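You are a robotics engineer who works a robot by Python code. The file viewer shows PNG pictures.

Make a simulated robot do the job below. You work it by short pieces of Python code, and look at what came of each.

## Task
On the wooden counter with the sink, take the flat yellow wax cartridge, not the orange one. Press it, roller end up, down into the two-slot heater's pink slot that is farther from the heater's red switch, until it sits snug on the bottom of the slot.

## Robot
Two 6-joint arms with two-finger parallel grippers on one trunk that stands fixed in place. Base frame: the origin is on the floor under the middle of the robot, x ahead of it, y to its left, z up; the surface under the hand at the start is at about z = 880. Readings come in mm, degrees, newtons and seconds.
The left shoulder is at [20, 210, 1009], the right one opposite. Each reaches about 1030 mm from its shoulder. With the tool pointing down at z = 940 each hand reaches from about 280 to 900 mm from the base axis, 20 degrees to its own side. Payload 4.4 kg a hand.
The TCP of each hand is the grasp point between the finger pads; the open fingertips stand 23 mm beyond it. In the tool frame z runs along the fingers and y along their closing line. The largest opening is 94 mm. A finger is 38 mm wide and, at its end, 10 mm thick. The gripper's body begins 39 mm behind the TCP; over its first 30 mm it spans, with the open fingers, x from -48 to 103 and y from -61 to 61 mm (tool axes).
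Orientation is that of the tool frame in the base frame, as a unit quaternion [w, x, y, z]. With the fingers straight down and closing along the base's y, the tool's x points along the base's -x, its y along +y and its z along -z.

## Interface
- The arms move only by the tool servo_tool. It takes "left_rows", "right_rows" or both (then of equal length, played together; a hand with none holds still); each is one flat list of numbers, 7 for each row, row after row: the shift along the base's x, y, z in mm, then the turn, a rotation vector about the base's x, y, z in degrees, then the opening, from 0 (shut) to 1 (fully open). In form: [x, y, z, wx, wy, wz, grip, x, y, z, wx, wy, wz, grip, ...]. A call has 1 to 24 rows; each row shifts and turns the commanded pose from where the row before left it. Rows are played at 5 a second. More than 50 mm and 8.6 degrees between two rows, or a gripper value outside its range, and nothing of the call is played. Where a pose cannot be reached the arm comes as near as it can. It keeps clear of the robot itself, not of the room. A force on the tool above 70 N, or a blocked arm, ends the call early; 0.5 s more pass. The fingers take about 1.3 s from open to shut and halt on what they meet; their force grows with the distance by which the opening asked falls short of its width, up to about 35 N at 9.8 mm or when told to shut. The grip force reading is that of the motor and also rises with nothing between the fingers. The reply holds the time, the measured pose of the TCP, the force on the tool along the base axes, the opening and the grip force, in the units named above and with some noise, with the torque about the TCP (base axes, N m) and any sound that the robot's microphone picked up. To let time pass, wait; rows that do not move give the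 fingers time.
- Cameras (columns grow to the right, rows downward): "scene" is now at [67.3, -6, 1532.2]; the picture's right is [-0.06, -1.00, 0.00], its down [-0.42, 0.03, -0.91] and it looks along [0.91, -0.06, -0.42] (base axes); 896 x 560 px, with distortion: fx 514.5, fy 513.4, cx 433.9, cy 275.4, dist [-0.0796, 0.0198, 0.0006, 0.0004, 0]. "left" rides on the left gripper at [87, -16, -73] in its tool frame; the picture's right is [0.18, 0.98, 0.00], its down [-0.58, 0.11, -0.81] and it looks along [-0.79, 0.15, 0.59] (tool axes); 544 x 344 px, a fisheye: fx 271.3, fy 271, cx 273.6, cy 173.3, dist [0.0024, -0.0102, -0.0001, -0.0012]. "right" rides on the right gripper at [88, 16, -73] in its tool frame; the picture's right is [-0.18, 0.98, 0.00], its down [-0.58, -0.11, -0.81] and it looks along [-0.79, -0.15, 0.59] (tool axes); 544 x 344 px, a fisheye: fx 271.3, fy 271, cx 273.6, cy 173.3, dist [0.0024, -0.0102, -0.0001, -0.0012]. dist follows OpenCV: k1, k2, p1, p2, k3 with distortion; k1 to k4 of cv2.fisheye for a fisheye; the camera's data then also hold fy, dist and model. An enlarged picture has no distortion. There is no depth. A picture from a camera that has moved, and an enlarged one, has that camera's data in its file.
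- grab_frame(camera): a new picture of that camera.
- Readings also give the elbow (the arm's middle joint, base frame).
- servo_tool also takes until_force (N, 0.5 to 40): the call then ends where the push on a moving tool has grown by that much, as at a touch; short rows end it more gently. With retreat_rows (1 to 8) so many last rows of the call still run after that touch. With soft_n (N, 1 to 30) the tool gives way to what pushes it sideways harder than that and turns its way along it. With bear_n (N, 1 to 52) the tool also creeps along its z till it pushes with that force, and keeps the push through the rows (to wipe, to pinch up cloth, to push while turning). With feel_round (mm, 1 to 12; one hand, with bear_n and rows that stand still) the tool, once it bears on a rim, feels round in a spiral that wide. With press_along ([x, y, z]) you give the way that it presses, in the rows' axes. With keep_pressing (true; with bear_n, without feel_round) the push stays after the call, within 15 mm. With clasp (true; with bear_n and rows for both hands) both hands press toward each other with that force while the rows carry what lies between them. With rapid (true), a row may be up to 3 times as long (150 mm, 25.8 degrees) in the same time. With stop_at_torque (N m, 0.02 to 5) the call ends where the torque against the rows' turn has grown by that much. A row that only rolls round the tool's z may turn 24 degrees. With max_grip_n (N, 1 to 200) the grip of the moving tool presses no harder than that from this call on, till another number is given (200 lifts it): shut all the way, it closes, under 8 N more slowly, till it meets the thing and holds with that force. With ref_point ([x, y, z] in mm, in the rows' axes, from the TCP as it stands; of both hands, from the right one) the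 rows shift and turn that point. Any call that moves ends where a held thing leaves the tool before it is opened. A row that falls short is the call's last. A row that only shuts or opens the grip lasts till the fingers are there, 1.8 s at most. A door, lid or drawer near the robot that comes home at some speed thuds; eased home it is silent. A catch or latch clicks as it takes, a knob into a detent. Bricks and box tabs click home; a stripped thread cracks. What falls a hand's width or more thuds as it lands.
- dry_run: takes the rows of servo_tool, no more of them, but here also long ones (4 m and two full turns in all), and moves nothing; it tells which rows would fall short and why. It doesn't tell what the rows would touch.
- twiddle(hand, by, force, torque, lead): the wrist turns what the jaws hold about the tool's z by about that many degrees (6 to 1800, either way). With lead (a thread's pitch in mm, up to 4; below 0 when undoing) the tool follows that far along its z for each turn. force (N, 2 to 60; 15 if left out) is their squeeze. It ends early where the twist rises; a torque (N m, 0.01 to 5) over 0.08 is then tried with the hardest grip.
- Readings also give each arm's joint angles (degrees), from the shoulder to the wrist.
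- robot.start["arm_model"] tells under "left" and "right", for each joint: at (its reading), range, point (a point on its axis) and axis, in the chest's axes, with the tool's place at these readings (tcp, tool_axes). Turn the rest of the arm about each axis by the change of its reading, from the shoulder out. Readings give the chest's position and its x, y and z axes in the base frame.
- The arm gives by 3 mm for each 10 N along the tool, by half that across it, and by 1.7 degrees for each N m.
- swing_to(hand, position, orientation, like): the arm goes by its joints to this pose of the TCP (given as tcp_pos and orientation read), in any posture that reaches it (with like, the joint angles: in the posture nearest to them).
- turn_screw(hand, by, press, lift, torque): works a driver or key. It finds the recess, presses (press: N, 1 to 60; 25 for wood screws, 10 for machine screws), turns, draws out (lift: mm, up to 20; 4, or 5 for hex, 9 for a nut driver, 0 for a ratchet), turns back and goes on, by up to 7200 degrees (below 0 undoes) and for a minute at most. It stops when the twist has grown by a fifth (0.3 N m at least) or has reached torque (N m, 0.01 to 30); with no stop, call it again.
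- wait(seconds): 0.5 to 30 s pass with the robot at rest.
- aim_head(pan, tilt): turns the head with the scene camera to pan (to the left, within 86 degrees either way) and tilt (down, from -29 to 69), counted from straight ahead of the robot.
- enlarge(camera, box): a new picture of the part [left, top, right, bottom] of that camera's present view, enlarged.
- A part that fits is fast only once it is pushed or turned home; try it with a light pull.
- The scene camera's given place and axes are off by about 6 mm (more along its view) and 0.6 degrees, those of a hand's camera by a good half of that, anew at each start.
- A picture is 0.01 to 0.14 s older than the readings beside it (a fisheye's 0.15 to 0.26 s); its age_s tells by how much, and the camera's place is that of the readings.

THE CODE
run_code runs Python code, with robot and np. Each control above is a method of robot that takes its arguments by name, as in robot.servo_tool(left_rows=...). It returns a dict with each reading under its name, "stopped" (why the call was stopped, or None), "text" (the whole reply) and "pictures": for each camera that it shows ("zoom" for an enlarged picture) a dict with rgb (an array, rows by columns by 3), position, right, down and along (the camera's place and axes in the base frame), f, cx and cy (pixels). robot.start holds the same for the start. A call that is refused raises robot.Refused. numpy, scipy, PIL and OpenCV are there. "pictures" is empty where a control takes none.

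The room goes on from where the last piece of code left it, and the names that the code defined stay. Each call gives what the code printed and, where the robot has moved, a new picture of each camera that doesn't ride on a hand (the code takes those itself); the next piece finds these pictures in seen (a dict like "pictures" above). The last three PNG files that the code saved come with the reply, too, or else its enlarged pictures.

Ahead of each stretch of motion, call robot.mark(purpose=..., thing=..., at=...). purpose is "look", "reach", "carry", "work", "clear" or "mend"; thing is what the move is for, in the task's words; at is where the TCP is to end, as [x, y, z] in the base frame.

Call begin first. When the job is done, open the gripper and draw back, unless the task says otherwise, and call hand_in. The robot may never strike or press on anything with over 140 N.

Request:
begin()

```text
The code runs in /workdir/runs/start0.
t: 0.0
left_tcp_pos: [513.6, 131.7, 1223.7]
left_orientation: [0.0, 0.124, 0.992, -0.001]
left_ft_force: [0.8, 0.2, -0.3]
left_torque: [0.01, 0.02, 0.0]
left_grip_width: 93.9
left_finger_force: 0.1
left_joint angles: [-30.0, 16.0, 0.0, 98.5, -17.7, 76.4, 21.7]
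left_elbow: [165.8, 280.4, 1452.0]
right_tcp_pos: [589.2, -361.7, 1232.5]
right_orientation: [0.0, 0.123, 0.992, 0.0]
right_ft_force: [0.0, -0.2, 0.7]
right_torque: [0.04, 0.01, -0.01]
right_grip_width: 93.8
right_finger_force: 0.1
right_joint angles: [-6.2, 18.8, 0.0, 81.3, -20.1, 82.7, 23.4]
right_elbow: [207.5, -337.4, 1420.1]
chest position: [0.5, 0.3, 1007.6]
chest axes: [[1.0, 0.0, 0.0], [0.0, 1.0, 0.0], [0.0, 0.0, 1.0]]
head pan, tilt: [-3.5, 24.7]
at 0 s; pictures: scene
```

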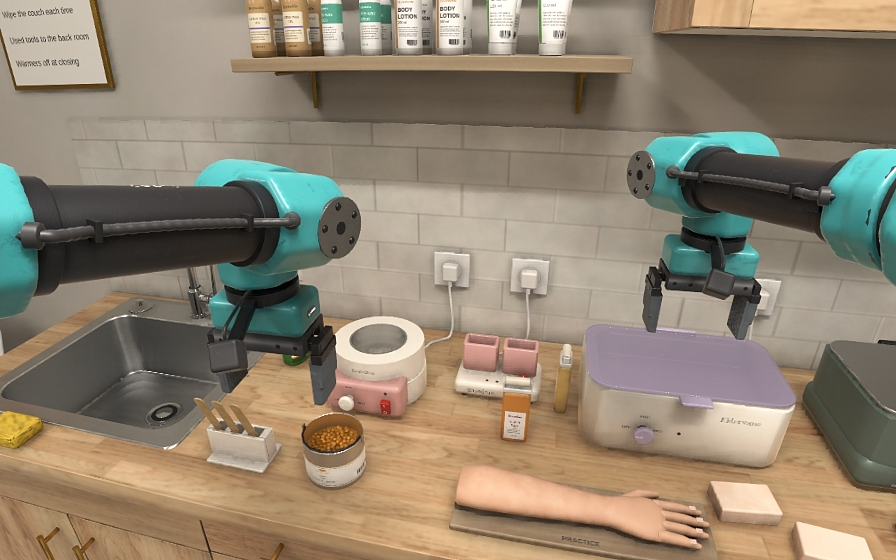

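```python
from PIL import Image
import json
def save(p,name):
    Image.fromarray(p['rgb']).save(name)
print(robot.start.keys())
print({k:v for k,v in robot.start['pictures']['scene'].items() if k!='rgb'})
z=robot.enlarge(camera='scene',box=[440,320,600,450])
print(z['text'])
Z0=z['pictures']['zoom']; print({k:v for k,v in Z0.items() if k!='rgb'}, Z0['rgb'].shape)
save(Z0,'z0.png')
r=robot.grab_frame(camera='right'); R0=r['pictures']['right']; save(R0,'r0.png')
l=robot.grab_frame(camera='left'); L0=l['pictures']['left']; save(L0,'l0.png')
print({k:v for k,v in R0.items() if k!='rgb'})
print(robot.start['arm_model'])
```

```text
dict_keys(['stopped', 'text', 't', 'left_tcp_pos', 'left_orientation', 'left_ft_force', 'left_torque', 'left_grip_width', 'left_finger_force', 'left_joint angles', 'left_elbow', 'right_tcp_pos', 'right_orientation', 'right_ft_force', 'right_torque', 'right_grip_width', 'right_finger_force', 'right_joint angles', 'right_elbow', 'chest position', 'chest axes', 'head pan, tilt', 'pictures', 'arm_model'])
{'position': array([  67.3,   -6. , 1532.2]), 'right': array([-0.0618, -0.9981,  0.    ]), 'down': array([-0.4177,  0.0259, -0.9082]), 'along': array([ 0.9065, -0.0561, -0.4185]), 'f': 514.5, 'cx': 433.9, 'cy': 275.4, 'fy': 513.4, 'dist': array([-0.0796,  0.0198,  0.0006,  0.0004,  0.    ]), 'model': 'radial', 'age_s': 0.037}
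4.23 times; it has an f, cx and cy of its own
{'position': array([  67.3,   -6. , 1532.2]), 'right': array([-0.0618, -0.9981,  0.    ]), 'down': array([-0.4177,  0.0259, -0.9082]), 'along': array([ 0.9065, -0.0561, -0.4185]), 'f': 2177.0, 'cx': 77.8, 'cy': -189.2, 'age_s': 0.037} (563, 896, 3)
{'position': array([ 509.6, -324.7, 1306.6]), 'right': array([4.194e-01, 9.078e-01, 7.000e-04]), 'down': array([ 0.5365, -0.2485,  0.8065]), 'along': array([ 0.7323, -0.3379, -0.5913]), 'f': 271.3, 'cx': 273.6, 'cy': 173.3, 'fy': 271.0, 'dist': array([ 0.0024, -0.0102, -0.0001, -0.0012]), 'model': 'fisheye', 'age_s': 0.19}
{'left': {'at': [-30.02, 16.02, 0.0, 98.51, -17.7, 76.42, 21.66], 'range': [[-129.0, 129.0], [-84.0, 118.0], [0.0, 0.0], [2.0, 147.0], [-164.0, 164.0], [-115.0, 115.0], [-172.0, 172.0]], 'point': [[20.0, 148.4, -167.7], [20.0, 209.6, 0.0], [53.5, 237.7, 133.3], [165.8, 280.7, 440.5], [274.0, 217.9, 450.7], [513.7, 131.6, 391.7], [513.7, 131.5, 321.7]], 'axis': [[0.0, 0.3429, 0.9394], [0.5003, 0.8134, -0.2969], [0.0, 0.0, 0.0], [0.5003, 0.8134, -0.2969], [-0.7877, 0.5699, 0.2339], [0.5859, 0.8104, -0.0014], [0.0001, 0.0016, 1.0]], 'slides': [False, False, False, False, False, False, False], 'tcp': [513.7, 131.3, 214.7], 'tool_axes': [[-0.9694, 0.2454, -0.0003], [0.2454, 0.9694, -0.0016], [-0.0001, -0.0016, -1.0]]}, 'right': {'at': [-6.18, 18.75, 0.0, 81.29, -20.1, 82.66, 23.38], 'range': [[-129.0, 129.0], [-84.0, 118.0], [0.0, 0.0], [2.0, 147.0], [-164.0, 164.0], [-115.0, 115.0], [-172.0, 172.0]], 'point': [[20.0, -148.4, -167.7], [20.0, -209.6, 0.0], [64.8, -250.6, 126.4], [208.1, -337.8, 410.5], [331.2, -332.0, 433.6], [589.1, -361.6, 401.5], [589.2, -361.6, 331.5]], 'axis': [[0.0, 0.3429, -0.9394], [-0.1076, 0.9339, 0.3409], [0.0, 0.0, 0.0], [-0.1076, 0.9339, 0.3409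], [0.979, 0.1594, -0.1276], [-0.1607, 0.987, 0.0001], [0.0001, 0.0002, -1.0]], 'slides': [False, False, False, False, False, False, False], 'tcp': [589.2, -361.6, 224.5], 'tool_axes': [[-0.9698, 0.2441, -0.0001], [0.2441, 0.9697, 0.0002], [0.0001, 0.0002, -1.0]]}}
at 0 s; pictures: z0.png, r0.png, l0.png
```

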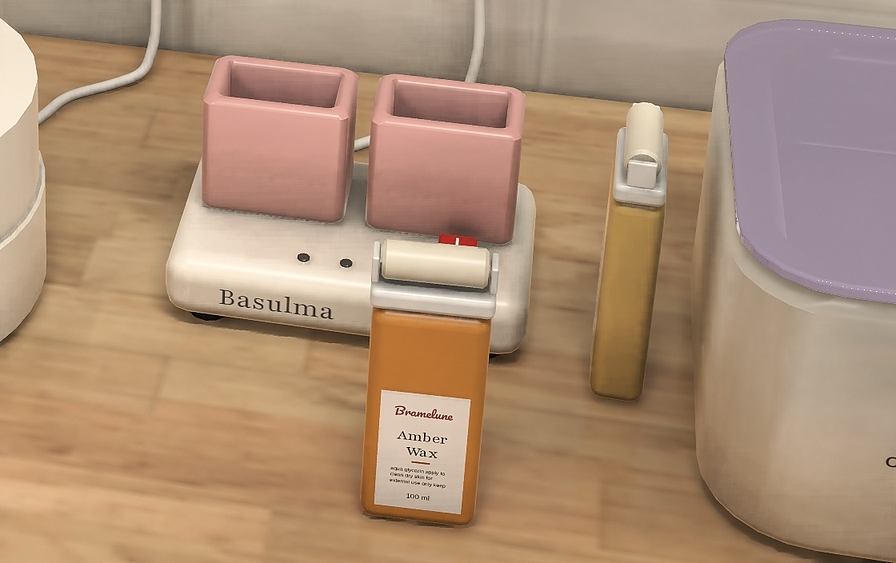

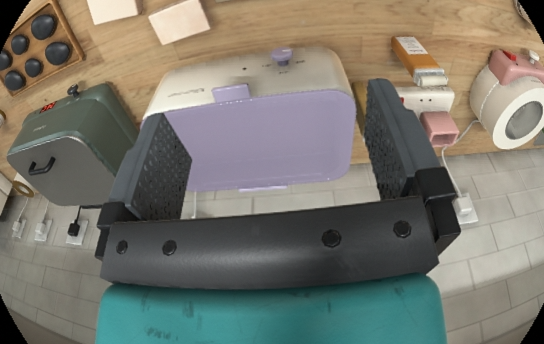

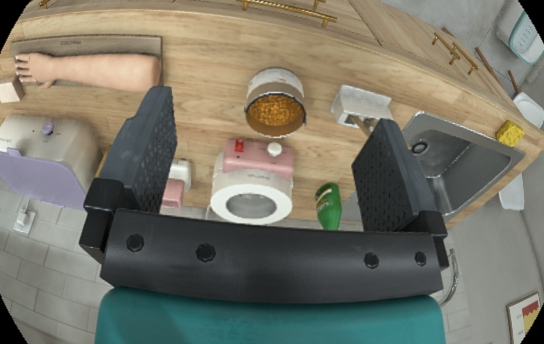

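```python
import cv2
from scipy.spatial.transform import Rotation as Rot
def ray(p,u,v):
    fx=p['f']; fy=p.get('fy',fx)
    K=np.array([[fx,0,p['cx']],[0,fy,p['cy']],[0,0,1.]])
    pt=np.array([[[u,v]]],float)
    m=p.get('model')
    if m=='fisheye': n=cv2.fisheye.undistortPoints(pt,K,np.array(p['dist'],float))[0,0]
    elif m=='radial': n=cv2.undistortPoints(pt,K,np.array(p['dist'],float))[0,0]
    else: n=np.array([(u-p['cx'])/fx,(v-p['cy'])/fy])
    d=n[0]*np.array(p['right'])+n[1]*np.array(p['down'])+np.array(p['along'])
    return np.array(p['position'],float), d/np.linalg.norm(d)
def onz(p,u,v,z):
    o,d=ray(p,u,v); return o+d*(z-o[2])/d[2]
def proj(p,X):
    X=np.atleast_2d(np.array(X,float))-np.array(p['position'])
    c=np.stack([X@np.array(p['right']),X@np.array(p['down']),X@np.array(p['along'])],1)
    fx=p['f']; fy=p.get('fy',fx)
    K=np.array([[fx,0,p['cx']],[0,fy,p['cy']],[0,0,1.]])
    m=p.get('model')
    if m=='fisheye': return cv2.fisheye.projectPoints(c[None],np.zeros(3),np.zeros(3),K,np.array(p['dist'],float))[0][0]
    d=np.array(p['dist'],float) if m=='radial' else np.zeros(5)
    return cv2.projectPoints(c,np.zeros(3),np.zeros(3),K,d)[0][:,0]
def tri(obs):
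    A=np.zeros((3,3));b=np.zeros(3)
    rs=[ray(*o) for o in obs]
    for o,d in rs:
        M=np.eye(3)-np.outer(d,d);A+=M;b+=M@o
    X=np.linalg.solve(A,b)
    return X,[np.linalg.norm(np.cross(X-o,d)) for o,d in rs]
np.set_printoptions(precision=2,suppress=True)
ZA=robot.enlarge(camera='scene',box=[525,335,605,420])['pictures']['zoom']; save(ZA,'za.png')
ZB=robot.enlarge(camera='scene',box=[450,325,550,405])['pictures']['zoom']; save(ZB,'zb.png')
ZR=robot.enlarge(camera='right',box=[360,25,490,155])['pictures']['zoom']; save(ZR,'zr.png')
for p in (ZA,ZB,ZR): print({k:v for k,v in p.items() if k!='rgb'}, p['rgb'].shape)
for uv in [(591,395),(640,401),(363,515),(472,526),(170,310),(520,355)]:
    print(uv,onz(Z0,*uv,880))
```

```text
{'position': array([  67.3,   -6. , 1532.2]), 'right': array([-0.06, -1.  ,  0.  ]), 'down': array([-0.42,  0.03, -0.91]), 'along': array([ 0.91, -0.06, -0.42]), 'f': 3328.2, 'cx': -408.7, 'cy': -387.5, 'age_s': 0.037} (563, 896, 3)
{'position': array([  67.3,   -6. , 1532.2]), 'right': array([-0.06, -1.  ,  0.  ]), 'down': array([-0.42,  0.03, -0.91]), 'along': array([ 0.91, -0.06, -0.42]), 'f': 3566.2, 'cx': -13.7, 'cy': -344.6, 'age_s': 0.037} (563, 896, 3)
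{'position': array([ 509.6, -324.7, 1306.6]), 'right': array([0.42, 0.91, 0.  ]), 'down': array([ 0.54, -0.25,  0.81]), 'along': array([ 0.73, -0.34, -0.59]), 'f': 613.8, 'cx': -202.7, 'cy': 549.4, 'age_s': 0.19} (544, 544, 3)
(591, 395) [ 835.35 -286.14  880.  ]
(640, 401) [ 829.96 -307.05  880.  ]
(363, 515) [ 766.21 -169.43  880.  ]
(472, 526) [ 757.   -213.73  880.  ]
(170, 310) [ 908.21 -102.18  880.  ]
(520, 355) [ 864.99 -260.97  880.  ]
at 0 s; pictures: za.png, zb.png, zr.png
```

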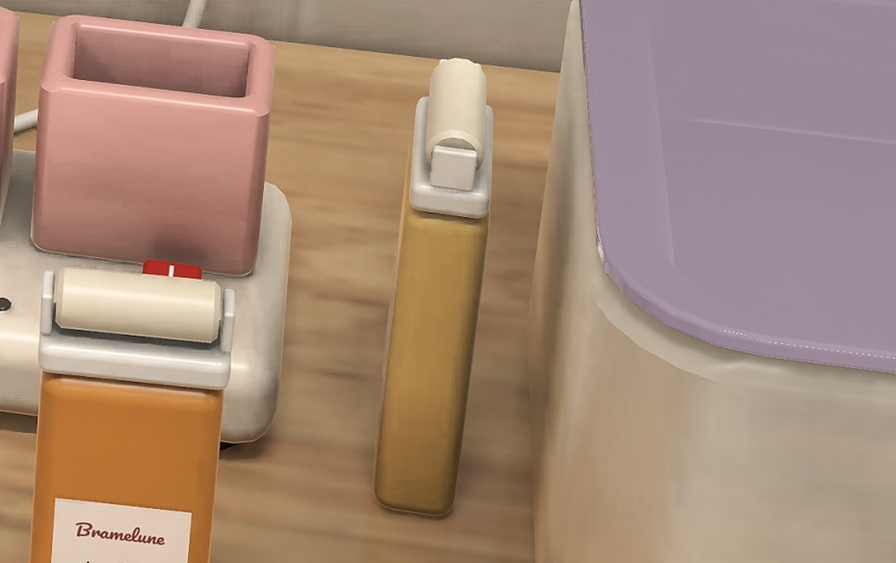

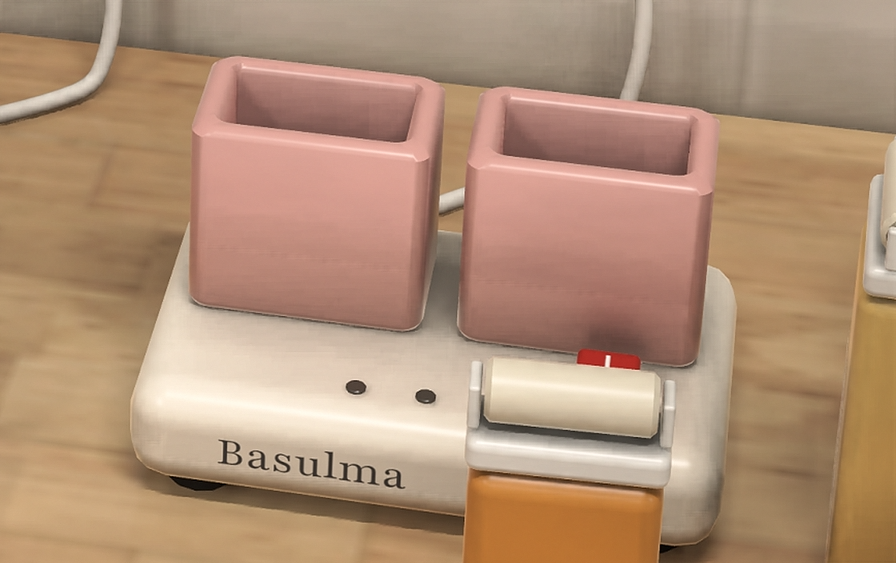

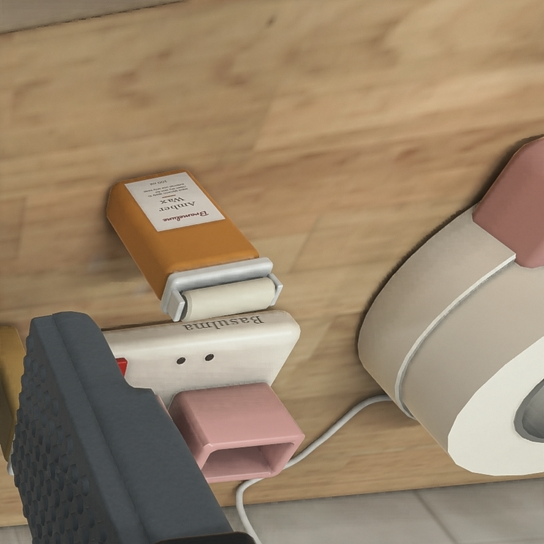

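```python
ZR2=robot.enlarge(camera='right',box=[405,85,470,150])['pictures']['zoom']
ZL2=robot.enlarge(camera='left',box=[145,150,210,215])['pictures']['zoom']
def up(p,name,s=2,box=None):
    im=Image.fromarray(p['rgb'])
    if box: im=im.crop(box)
    im.resize((int(im.width*s),int(im.height*s)),Image.BICUBIC).save(name)
up(ZR2,'zr2.png');up(ZL2,'zl2.png')
for p in (ZR2,ZL2): print({k:v for k,v in p.items() if k!='rgb'}, p['rgb'].shape)
print(tri([(ZB,355.5,386.5),(ZR,209.5,357)]))
print(tri([(ZB,425.5,396),(ZR,181,361)]))
```

```text
{'position': array([ 509.6, -324.7, 1306.6]), 'right': array([0.42, 0.91, 0.  ]), 'down': array([ 0.54, -0.25,  0.81]), 'along': array([ 0.73, -0.34, -0.59]), 'f': 1347.3, 'cx': -710.8, 'cy': 617.3, 'age_s': 0.19} (544, 544, 3)
{'position': array([ 425.5,  136. , 1295.2]), 'right': array([ 0.06,  1.  , -0.  ]), 'down': array([ 0.59, -0.04,  0.81]), 'along': array([ 0.8 , -0.05, -0.59]), 'f': 1952.0, 'cx': 1009.6, 'cy': 198.7, 'age_s': 0.19} (544, 544, 3)
(array([ 900.56, -163.16,  915.  ]), [np.float64(1.2193265051983968), np.float64(1.219326505198351)])
(array([ 895.78, -182.5 ,  914.53]), [np.float64(1.403562375142494), np.float64(1.4035623751428306)])
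at 0 s; pictures: zr2.png, zl2.png
```

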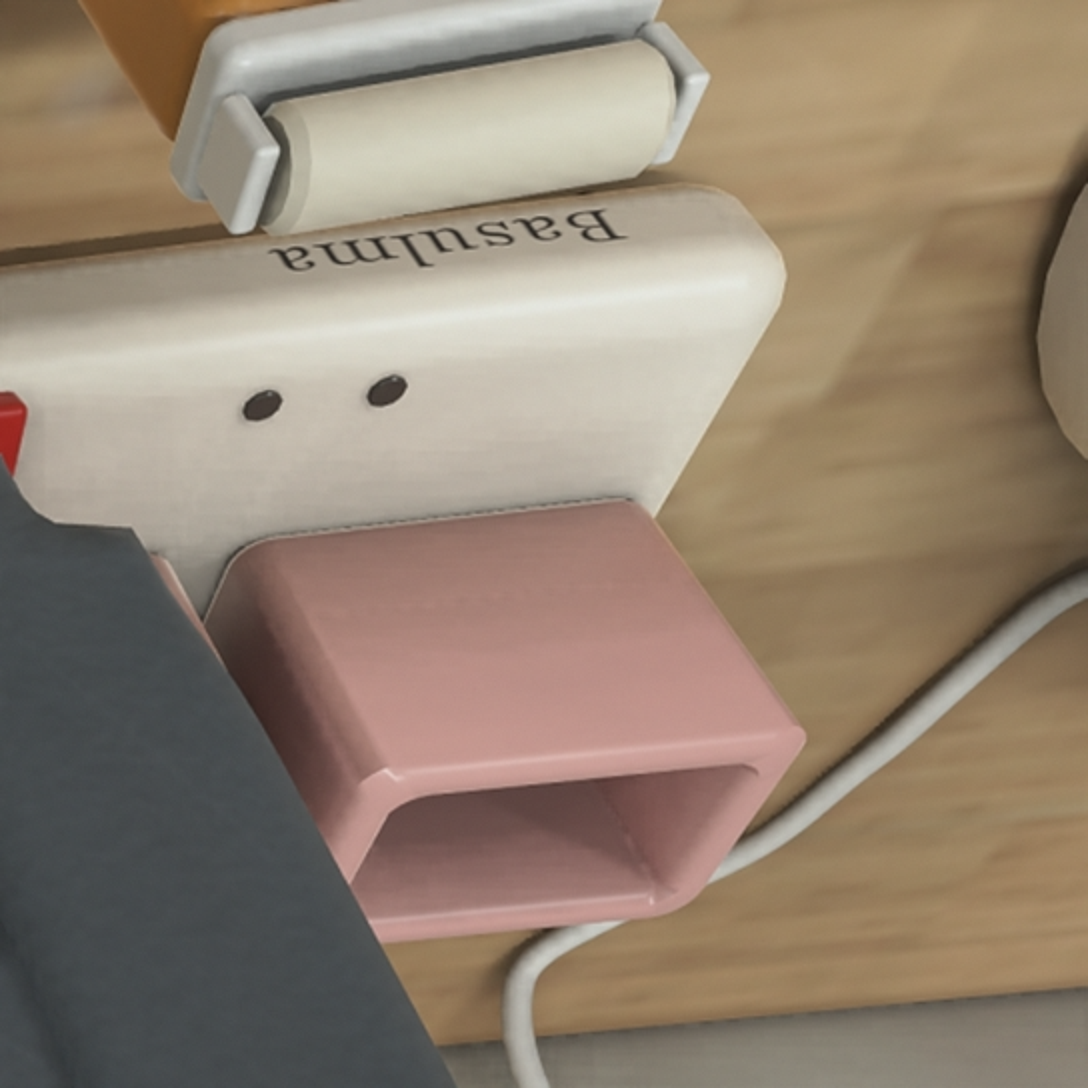

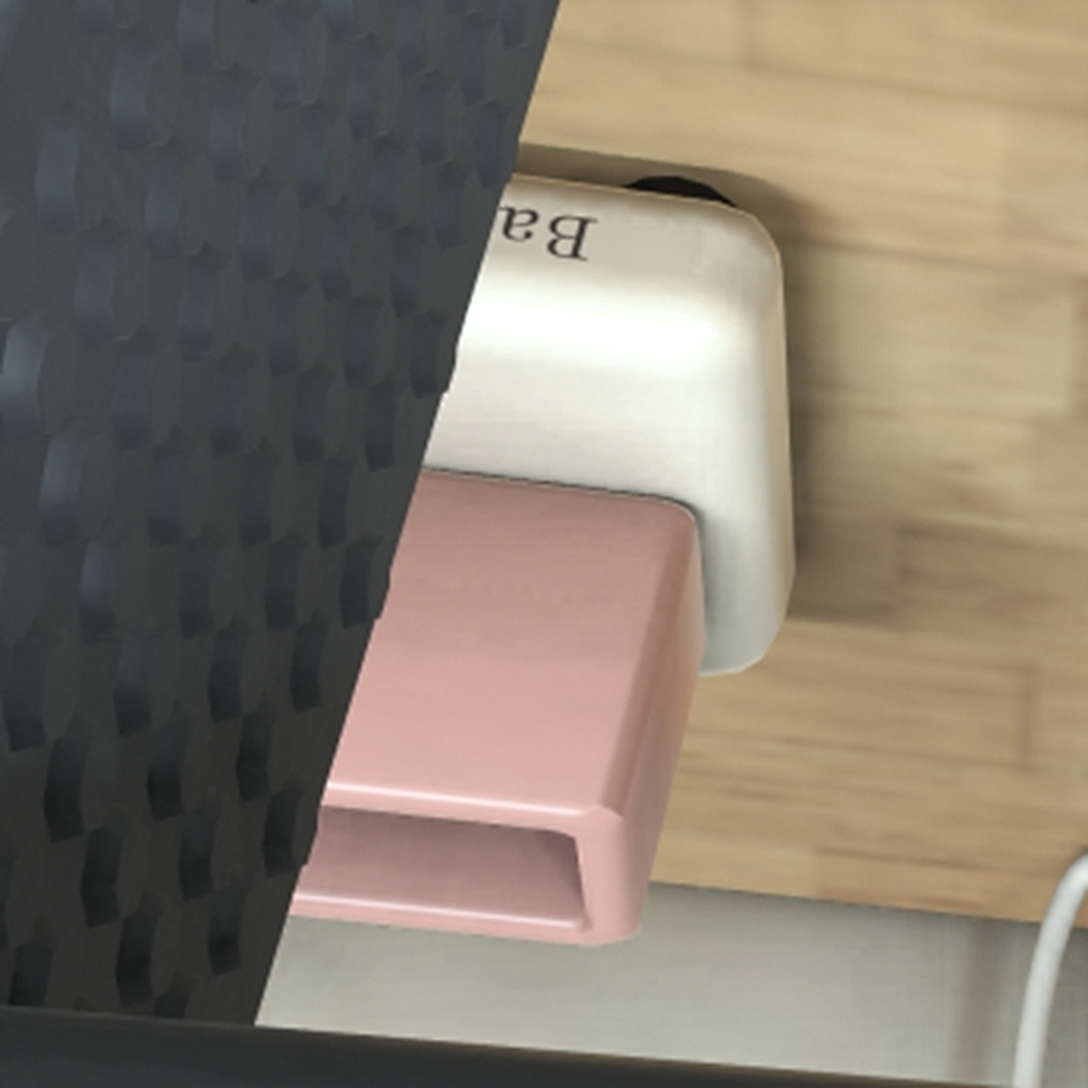

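```python
print('oFL',tri([(ZB,200,132),(ZR2,800/2,738/2),(ZL2,606/2,810/2)]))
print('oFL hands',tri([(ZR2,800/2,738/2),(ZL2,606/2,810/2)]))
print('oFR',tri([(ZB,422,158),(ZR2,388/2,775/2)]))
print('iFL',tri([(ZB,220,120),(ZR2,760/2,768/2),(ZL2,575/2,835/2)]))
print('iFR',tri([(ZB,408,143),(ZR2,398/2,805/2)]))
print('iBL',tri([(ZB,236,65),(ZR2,660/2,905/2),(ZL2,587/2,927/2)]))
print('B',tri([(ZB,217,464),(ZR2,610/2,210/2),(ZL2,597/2,217/2)]))
# orange cartridge: tabs
print('tabL front top',tri([(ZB,475,372),(ZR2,706/2,76/2)]))
print('tabR front top',tri([(ZB,669,394),(ZR2,270/2,150/2)]))
print('label TL',tri([(Z0,382,390),(ZR,225,218)]))
print('label TR',tri([(Z0,471,398),(ZR,158,232)]))
print('label BL',tri([(Z0,374,505),(ZR,186,172)]))
print('label BR',tri([(Z0,462,515),(ZR,125,184)]))
for z in (975,980):
  print(z,[onz(ZB,*uv,z) for uv in [(220,120),(408,143),(423,85),(236,65),(495,153),(690,176),(698,118),(505,95)]])
for z in (876,880):
  print(z,[onz(ZA,*uv,z) for uv in [(375,508),(452,518)]])
```

```text
oFL (array([ 944.46, -121.96,  978.55]), [np.float64(4.608945184989249), np.float64(0.26771554519430935), np.float64(4.848849620046206)])
oFL hands (array([ 945.43, -121.91,  980.67]), [np.float64(2.54068727174932), np.float64(2.5406872717494817)])
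oFR (array([ 924.62, -183.39,  976.62]), [np.float64(1.8232204900188538), np.float64(1.8232204900186093)])
iFL (array([ 947.51, -127.87,  980.6 ]), [np.float64(4.7408049286013965), np.float64(0.591249888214524), np.float64(5.329578770455301)])
iFR (array([ 934.17, -181.02,  975.79]), [np.float64(1.9182667558505044), np.float64(1.91826675585024)])
iBL (array([ 979.75, -137.38,  979.52]), [np.float64(4.951889733535646), np.float64(0.44145527317218847), np.float64(5.036590897754228)])
B (array([ 895.52, -123.45,  897.35]), [np.float64(4.251869042184987), np.float64(0.5959305729432378), np.float64(4.836433986375411)])
tabL front top (array([ 775.46, -169.65, 1008.46]), [np.float64(0.8222604517785101), np.float64(0.8222604517785336)])
tabR front top (array([ 765.8 , -215.49, 1006.95]), [np.float64(0.842908297427114), np.float64(0.8429082974272598)])
label TL (array([ 768.23, -173.81,  944.65]), [np.float64(0.5019974328884833), np.float64(0.5019974328884245)])
label TR (array([ 760.55, -208.83,  945.14]), [np.float64(0.5253546550046017), np.float64(0.5253546550047958)])
label BL (array([ 768.43, -173.78,  884.14]), [np.float64(0.8554854422754955), np.float64(0.8554854422755068)])
label BR (array([ 759.61, -209.19,  884.74]), [np.float64(0.8414420905001175), np.float64(0.8414420905002563)])
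975 [array([ 947.53, -128.62,  975.  ]), array([ 931.92, -181.15,  975.  ]), array([ 963.01, -190.92,  975.  ]), array([ 977.68, -137.1 ,  975.  ]), array([ 925.14, -205.14,  975.  ]), array([ 909.88, -258.04,  975.  ]), array([ 940.  , -267.74,  975.  ]), array([ 955.98, -214.07,  975.  ])]
980 [array([ 939.63, -127.52,  980.  ]), array([ 924.16, -179.58,  980.  ]), array([ 954.97, -189.27,  980.  ]), array([ 969.51, -135.93,  980.  ]), array([ 917.44, -203.35,  980.  ]), array([ 902.32, -255.78,  980.  ]), array([ 932.17, -265.39,  980.  ]), array([ 948.01, -212.2 ,  980.  ])]
876 [array([ 839.02, -287.3 ,  876.  ]), array([ 833.21, -308.84,  876.  ])]
880 [array([ 834.32, -285.58,  880.  ]), array([ 828.54, -306.99,  880.  ])]
at 0 s; pictures: none, as the robot has not moved
```

```python
ZC=robot.enlarge(camera='scene',box=[540,310,810,480])['pictures']['zoom']; save(ZC,'zc.png')
ZR3=robot.enlarge(camera='right',box=[200,30,400,200])['pictures']['zoom']; up(ZR3,'zr3.png')
ZG=robot.enlarge(camera='scene',box=[610,120,810,350])['pictures']['zoom']; save(ZG,'zg.png')
print(ZR3['rgb'].shape,ZG['rgb'].shape)
```

```text
(544, 544, 3) (563, 896, 3)
at 0 s; pictures: zc.png, zr3.png, zg.png
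```

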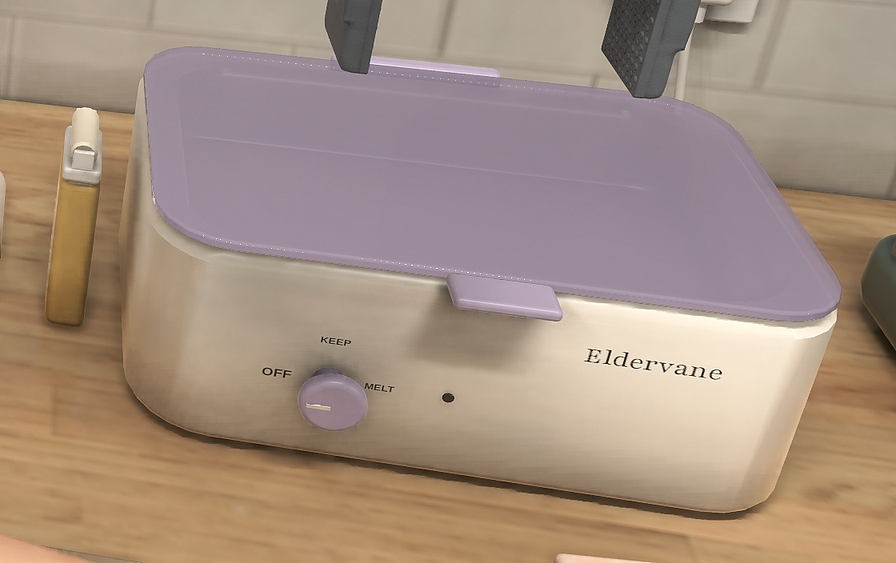

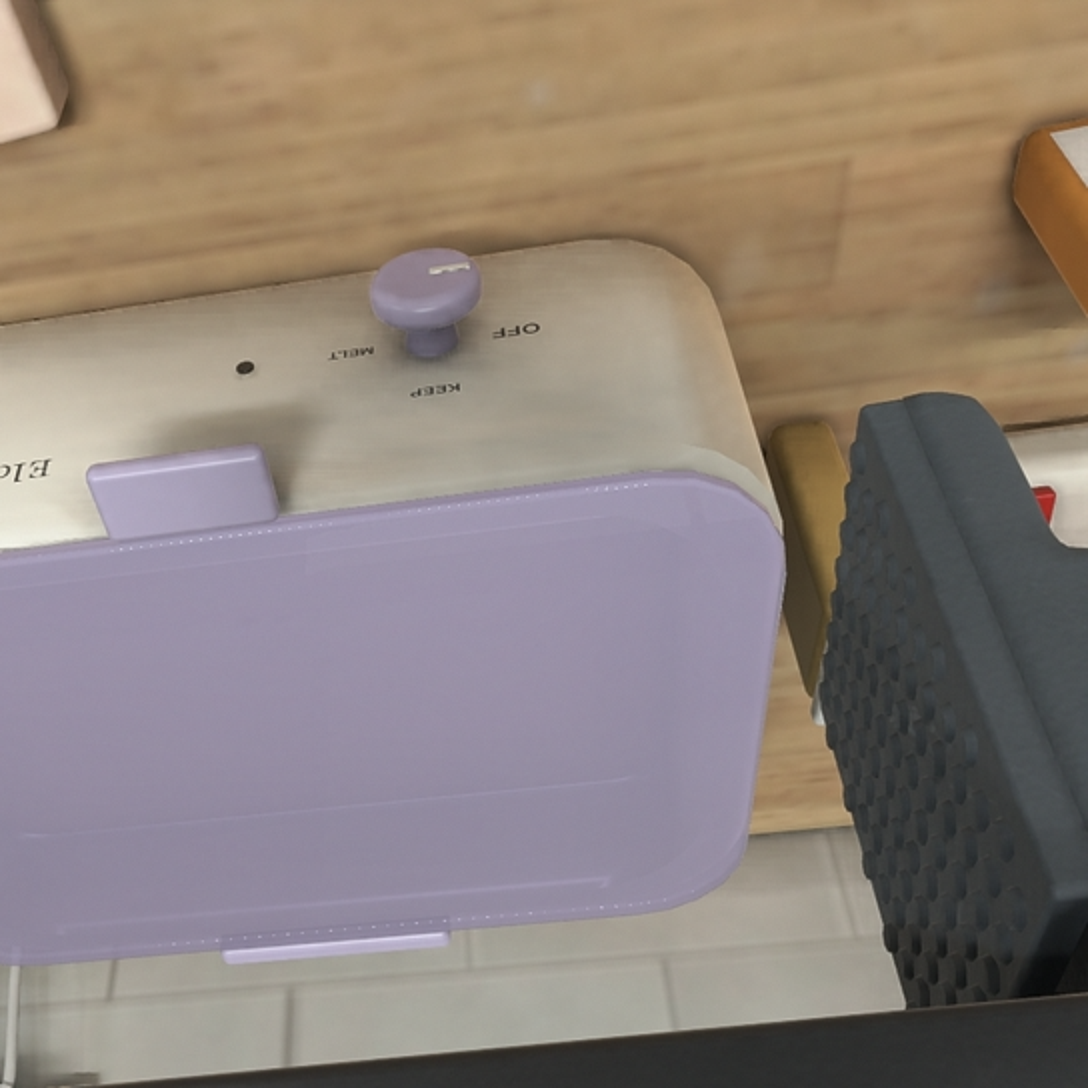

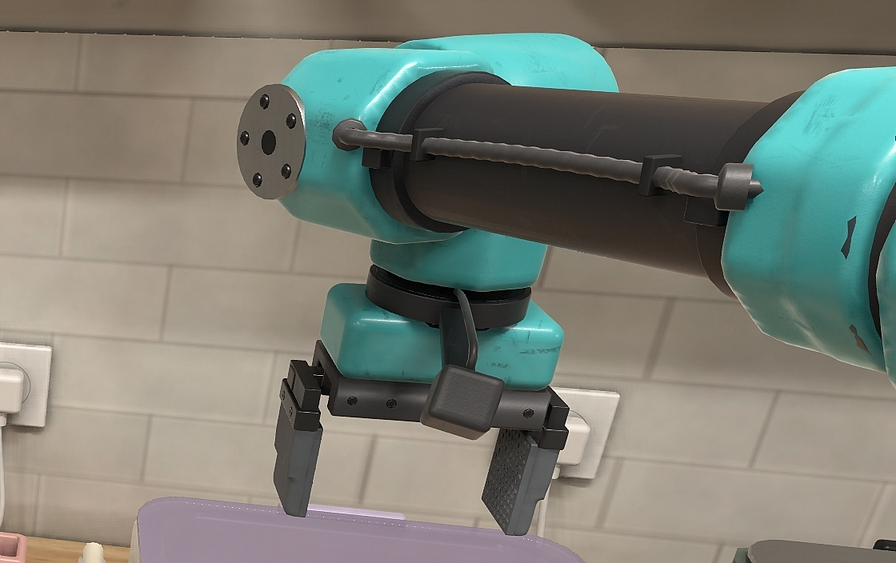

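```python
print('tab FL',tri([(ZC,457,305),(ZR3,259/2,450/2)]))
print('tab FR',tri([(ZC,561,315),(ZR3,90/2,469/2)]))
print('tab BL',tri([(ZC,449,274),(ZR3,276/2,516/2)]))
print('dot',tri([(ZC,447.5,397.5),(ZR3,245/2,368/2)]))
print('hinge R',tri([(ZC,499,71),(ZR3,226/2,961/2)]))
print('hinge L',tri([(ZC,333,57),(ZR3,449/2,943/2)]))
print('yellow bottom R',tri([(ZA,450,516),(ZR3,778/2,426/2)]))
print('yellow bottom L',tri([(ZA,378,508),(ZR3,826/2,419/2)]))
for uv in [(783,540),(765,700),(747,850),(680,473),(680,905)]:
    print(uv,onz(ZR3,uv[0]/2,uv[1]/2,1020))
for uv in [(146,70),(153,195),(200,47),(220,250)]:
    print(uv,onz(ZC,*uv,1020))
print('wall',onz(ZR3,750/2,835/2,880),onz(ZR2,440/2,1042/2,880),onz(ZR2,1080/2,986/2,880),onz(Z0,0,32,880),onz(Z0,700,110,880))
for z in (990,1008):
  print(z,[onz(ZA,*uv,z) for uv in [(412,187),(489,196),(417,98),(493,107),(433,148),(476,152)]])
```

```text
tab FL (array([ 685.78, -443.17, 1006.48]), [np.float64(1.077769239974099), np.float64(1.0777692399742211)])
tab FR (array([ 667.28, -485.13, 1013.53]), [np.float64(1.2801155970790454), np.float64(1.280115597079454)])
tab BL (array([ 704.43, -447.77, 1010.92]), [np.float64(1.103100593262179), np.float64(1.1031005932621896)])
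dot (array([ 700.44, -461.57,  932.06]), [np.float64(1.1745030452407415), np.float64(1.1745030452407887)])
hinge R (array([ 931.29, -602.15,  990.28]), [np.float64(0.2106392054702137), np.float64(0.21063920547022016)])
hinge L (array([ 949.8 , -497.32,  995.93]), [np.float64(2.1973520687483883), np.float64(2.197352068748383)])
yellow bottom R (array([ 834.23, -307.26,  877.68]), [np.float64(1.620210396624118), np.float64(1.62021039662417)])
yellow bottom L (array([ 842.91, -289.  ,  873.57]), [np.float64(0.833534586259578), np.float64(0.8335345862596331)])
(783, 540) [ 765.51 -318.08 1020.  ]
(765, 700) [ 828.56 -335.39 1020.  ]
(747, 850) [ 906.97 -357.35 1020.  ]
(680, 473) [ 731.14 -339.15 1020.  ]
(680, 905) [ 932.18 -389.26 1020.  ]
(146, 70) [ 898.34 -352.51 1020.  ]
(153, 195) [ 769.64 -312.81 1020.  ]
(200, 47) [ 923.8  -396.01 1020.  ]
(220, 250) [ 720.3  -331.15 1020.  ]
wall [1088.03 -368.97  880.  ] [1156.74 -122.72  880.  ] [1197.34   13.86  880.  ] [1173.41  -28.73  880.  ] [1065.35 -411.5   880.  ]
990 [array([ 839.37, -286.63,  990.  ]), array([ 833.69, -307.05,  990.  ]), array([ 884.3 , -301.16,  990.  ]), array([ 878.19, -322.11,  990.  ]), array([ 858.25, -298.26,  990.  ]), array([ 855.47, -310.03,  990.  ])]
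1008 [array([ 813.74, -277.32, 1008.  ]), array([ 808.24, -297.05, 1008.  ]), array([ 857.18, -291.36, 1008.  ]), array([ 851.27, -311.62, 1008.  ]), array([ 831.99, -288.56, 1008.  ]), array([ 829.31, -299.94, 1008.  ])]
at 0 s; pictures: none, as the robot has not moved
```

```python
from scipy.optimize import least_squares
from scipy.spatial.transform import Slerp
def q2R(q): return Rot.from_quat([q[1],q[2],q[3],q[0]])
def R2q(R):
    q=R.as_quat(); return [q[3],q[0],q[1],q[2]]
DOWN=Rot.from_matrix(np.diag([-1,1,-1.]))
def ori(az,tilt,roll=0):
    return Rot.from_euler('z',az,degrees=True)*Rot.from_euler('y',-tilt,degrees=True)*DOWN*Rot.from_euler('z',roll,degrees=True)
AM=robot.start['arm_model']['right']; CH=np.array(robot.start['chest position'])
def fk(q):
    R=Rot.identity(); t=np.zeros(3); pts=[]
    for i in range(7):
        a=np.array(AM['axis'][i]); p=np.array(AM['point'][i])
        pts.append(R.apply(p)+t+CH)
        if np.linalg.norm(a)<.5: continue
        Ri=Rot.from_rotvec(a/np.linalg.norm(a)*np.radians(q[i]-AM['at'][i]))
        t=t+R.apply(p-Ri.apply(p)); R=R*Ri
    return R.apply(AM['tcp'])+t+CH, R*Rot.from_matrix(np.array(AM['tool_axes']).T), pts
def ik(p,R,q0):
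    idx=[0,1,3,4,5,6]
    def full(x):
        q=np.zeros(7); q[idx]=x; return q
    def f(x):
        pp,RR,_=fk(full(x)); return np.r_[pp-p,200*(RR*R.inv()).as_rotvec()]
    s=least_squares(f,np.array(q0)[idx]); return full(s.x),np.linalg.norm(s.fun)
q0=np.array(AM['at'])
for name,p,R in [('pick thin',[858,-303,992],ori(-17,15)),('pick wide',[858,-310,1008],ori(73,45,180)),
   ('slot thin',[955,-159,1090],ori(73.5,15)),('slot thin 60',[955,-159,1090],ori(73.5,60)),
   ('set down',[720,-65,992],ori(73,15)),('set down45',[720,-65,992],ori(50,15))]+[('regrip %d %d'%(t,r),[720,-65,985],ori(-17,t,r)) for t in (50,60) for r in (0,180)]+[('slot wide %d %d z%d'%(t,r,z),[955,-159,z],ori(-16.5,t,r)) for t in (35,45,55,65) for r in (0,180) for z in (1095,1020)]:
    q,e=ik(np.array(p,float),R,q0); print(name,q,round(e,1),fk(q)[2][3])
S0=robot.start['pictures']['scene']
for n,uv in dict(tin=(335,470),tinR=(366,470),potFR=(405,418),potR=(427,395),armBL=(460,490),armB=(560,500),spot=(440,450)).items(): print(n,onz(S0,*uv,878))
```

```text
pick thin [ -2.89  57.45   0.    50.55 -28.35  60.78  28.94] 0.0 [ 436.2  -264.   1218.61]
pick wide [ 7.06 67.83  0.   15.41 24.56 87.1  98.49] 0.0 [ 465.62 -308.57 1118.68]
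slot thin [-10.83  70.5    0.    13.02  -8.76  77.92 -63.76] 82.1 [ 466.88 -169.34 1147.14]
slot thin 60 [ -2.12  72.93   0.     4.82  36.27  74.22 -72.11] 53.1 [ 479.24 -227.02 1105.44]
set down [-17.86  46.89   0.    79.48  -8.62  51.53 -50.65] 0.0 [ 372.14 -202.17 1318.44]
set down45 [-18.77  45.35   0.    84.47 -15.73  44.78 -22.24] 0.0 [ 362.78 -202.73 1328.73]
regrip 50 0 [-19.71  45.03   0.    89.02  90.02 -40.74 -80.43] 0.0 [ 359.27 -198.67 1332.32]
regrip 50 180 [ -16.84   43.32    0.    111.24 -115.24   43.66  -49.89] 0.0 [ 356.16 -220.9  1335.51]
regrip 60 0 [-21.97  46.13   0.    93.02  72.7  -46.23 -63.32] 0.0 [ 359.52 -181.85 1331.08]
regrip 60 180 [ -15.6    44.63    0.    113.23 -128.63   52.14  -39.37] 0.0 [ 365.06 -223.2  1326.06]
slot wide 35 0 z1095 [-14.14  72.26   0.    18.53 -39.04  61.2   34.2 ] 16.2 [ 464.51 -139.71 1143.03]
slot wide 35 0 z1020 [-12.42  76.65   0.    18.6  -39.17  58.95  35.51] 3.2 [ 474.07 -138.82 1105.75]
slot wide 35 180 z1095 [ -14.14   72.26    0.     18.53  -39.04   61.2  -145.8 ] 16.2 [ 464.51 -139.72 1143.03]
slot wide 35 180 z1020 [ -12.42   76.65    0.     18.6   -39.18   58.95 -144.49] 3.2 [ 474.07 -138.84 1105.75]
slot wide 45 0 z1095 [-13.78  66.74   0.    34.22 -50.48  48.78  46.33] 0.0 [ 453.49 -159.94 1181.98]
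slot wide 45 0 z1020 [-11.32  65.78   0.    47.86 -60.66  39.62  59.42] 0.0 [ 455.17 -180.52 1182.41]
slot wide 45 180 z1095 [ -13.78   66.73    0.     34.26  -50.5    48.76 -133.65] 0.0 [ 453.45 -160.02 1182.09]
slot wide 45 180 z1020 [ -11.32   65.77    0.     47.88  -60.68   39.61 -120.56] 0.0 [ 455.15 -180.57 1182.46]
slot wide 55 0 z1095 [-11.94  60.28   0.    53.63 -75.91  35.9   72.  ] 0.0 [ 437.74 -193.7  1222.06]
slot wide 55 0 z1020 [ -8.96  62.29   0.    60.3  -89.63  32.17  86.81] 0.0 [ 448.28 -208.11 1200.82]
slot wide 55 180 z1095 [ -11.94   60.28    0.     53.65  -75.93   35.89 -107.98] 0.0 [ 437.72 -193.76 1222.1 ]
slot wide 55 180 z1020 [ -8.95  62.28   0.    60.32 -89.65  32.17 -93.18] 0.0 [ 448.26 -208.15 1200.84]
slot wide 65 0 z1095 [  -9.29   58.17    0.     62.09 -104.43   32.61   98.22] 0.0 [ 433.95 -218.39 1229.65]
slot wide 65 0 z1020 [  -7.76   63.94    0.     40.42  101.11  -30.67 -112.27] 0.0 [ 454.61 -211.57 1186.13]
slot wide 65 180 z1095 [  -9.29   58.17    0.     62.1  -104.45   32.61  -81.76] 0.0 [ 433.93 -218.43 1229.67]
slot wide 65 180 z1020 [  -6.41   61.43    0.     65.35 -116.91   32.66  -68.88] 0.0 [ 448.11 -228.56 1200.24]
tin [713.49 120.56 878.  ]
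tinR [710.92  68.43 878.  ]
potFR [839.29   1.37 878.  ]
potR [906.85 -43.93 878.  ]
armBL [659.02 -84.5  878.  ]
armB [ 627.48 -239.42  878.  ]
spot [750.62 -58.97 878.  ]
at 0 s; pictures: none, as the robot has not moved
```

```python
CUR=dict(p=np.array(robot.start['right_tcp_pos'],float),R=q2R(robot.start['right_orientation']),g=1.0)
def mkrows(poses):
    rows=[];p,R=CUR['p'],CUR['R']
    for pp,RR,g in poses:
        rows+=list(map(float,np.r_[pp-p,np.degrees((RR*R.inv()).as_rotvec()),g])); p,R=pp,RR
    return rows
def ease(s): return s*s*(3-2*s)
def line(p,R,g,n,via=(),e=ease):
    P=[CUR['p']]+[np.array(v,float) for v in via]+[np.array(p,float)]
    sl=Slerp([0,1],Rot.concatenate([CUR['R'],R])); out=[]
    for i in range(1,n+1):
        s=e(i/n); Q=list(P)
        while len(Q)>1: Q=[a*(1-s)+b*s for a,b in zip(Q,Q[1:])]
        out.append((Q[0],sl(min(s,1)),CUR['g']+(g-CUR['g'])*s))
    return out
def rep(r):
    global LAST; LAST=r
    R=q2R(r['right_orientation'])
    print('t',r['t'],'stopped',r['stopped'],'p',r['right_tcp_pos'],'cmd',CUR['p'],'rot err',np.degrees((R*CUR['R'].inv()).as_rotvec()),'F',r['right_ft_force'],'T',r['right_torque'],'w',r['right_grip_width'],'gf',r['right_finger_force'],'q',r['right_joint angles'])
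def play(poses,**kw):
    r=robot.servo_tool(right_rows=mkrows(poses),**kw)
    CUR.update(p=poses[-1][0],R=poses[-1][1],g=poses[-1][2]); rep(r); return r
def check(poses):
    a=np.array(mkrows(poses)).reshape(-1,7)
    print('max step',np.linalg.norm(a[:,:3],axis=1).max(),np.linalg.norm(a[:,3:6],axis=1).max())
    print(robot.dry_run(right_rows=mkrows(poses))['text'])
PRE=[842,-298,1064]
ps=line(PRE,ori(-17,12),0.42,13,via=[[800,-290,1150]])
check(ps)
robot.mark(purpose='reach',thing='yellow wax cartridge',at=[857,-303,992])
r=play(ps)
print(r['pictures'].keys())
R1=robot.grab_frame(camera='right')['pictures']['right']; up(R1,'r1.png')
```

```text
max step 39.70960624399968 1.420549121264508
every row is in reach
t 3.1 stopped None p [841.2, -297.6, 1064.3] cmd [ 842. -298. 1064.] rot err [-0.17  0.19  0.21] F [-0.6, 0.5, -0.6] T [-0.02, -0.01, 0.03] w 39.5 gf 0.0 q [-5.1, 55.3, 0.0, 44.2, -25.5, 72.1, 25.9]
dict_keys([])
at 3 s; pictures: scene, r1.png
```

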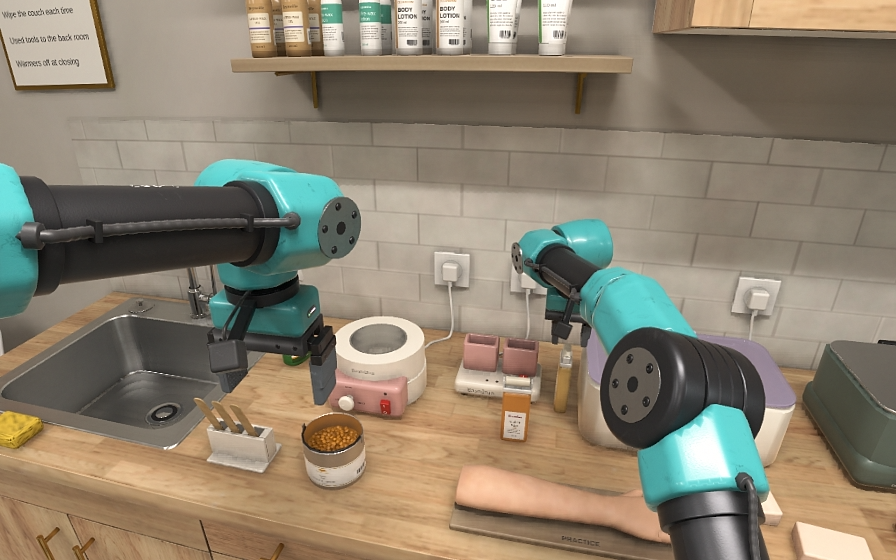

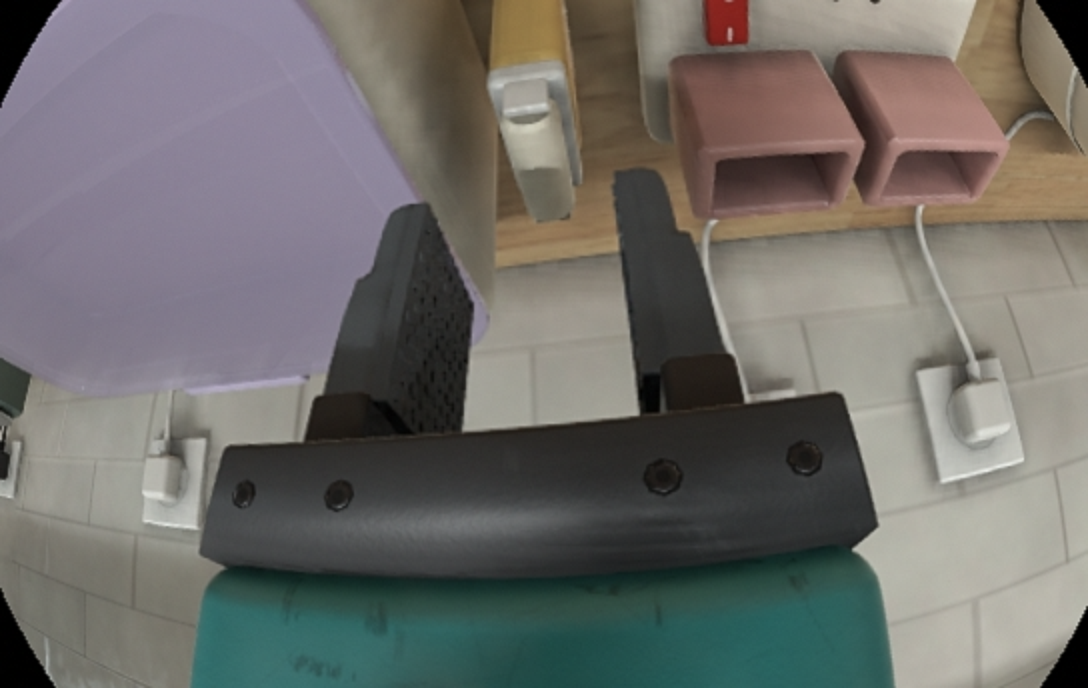

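```python
Y1=robot.enlarge(camera='right',box=[205,0,335,130])['pictures']['zoom']; up(Y1,'y1.png')
H1=robot.enlarge(camera='right',box=[400,10,515,125])['pictures']['zoom']; up(H1,'h1.png')
S1=robot.enlarge(camera='scene',box=[520,300,620,400])['pictures']['zoom']; save(S1,'s1.png')
print({k:v for k,v in Y1.items() if k!='rgb'})
```

```text
{'position': array([ 749.9, -253.2, 1118.6]), 'right': array([0.46, 0.89, 0.03]), 'down': array([ 0.36, -0.22,  0.91]), 'along': array([ 0.82, -0.4 , -0.41]), 'f': 901.0, 'cx': 286.8, 'cy': 689.2, 'age_s': 0.195}
at 3 s; pictures: y1.png, h1.png, s1.png
```

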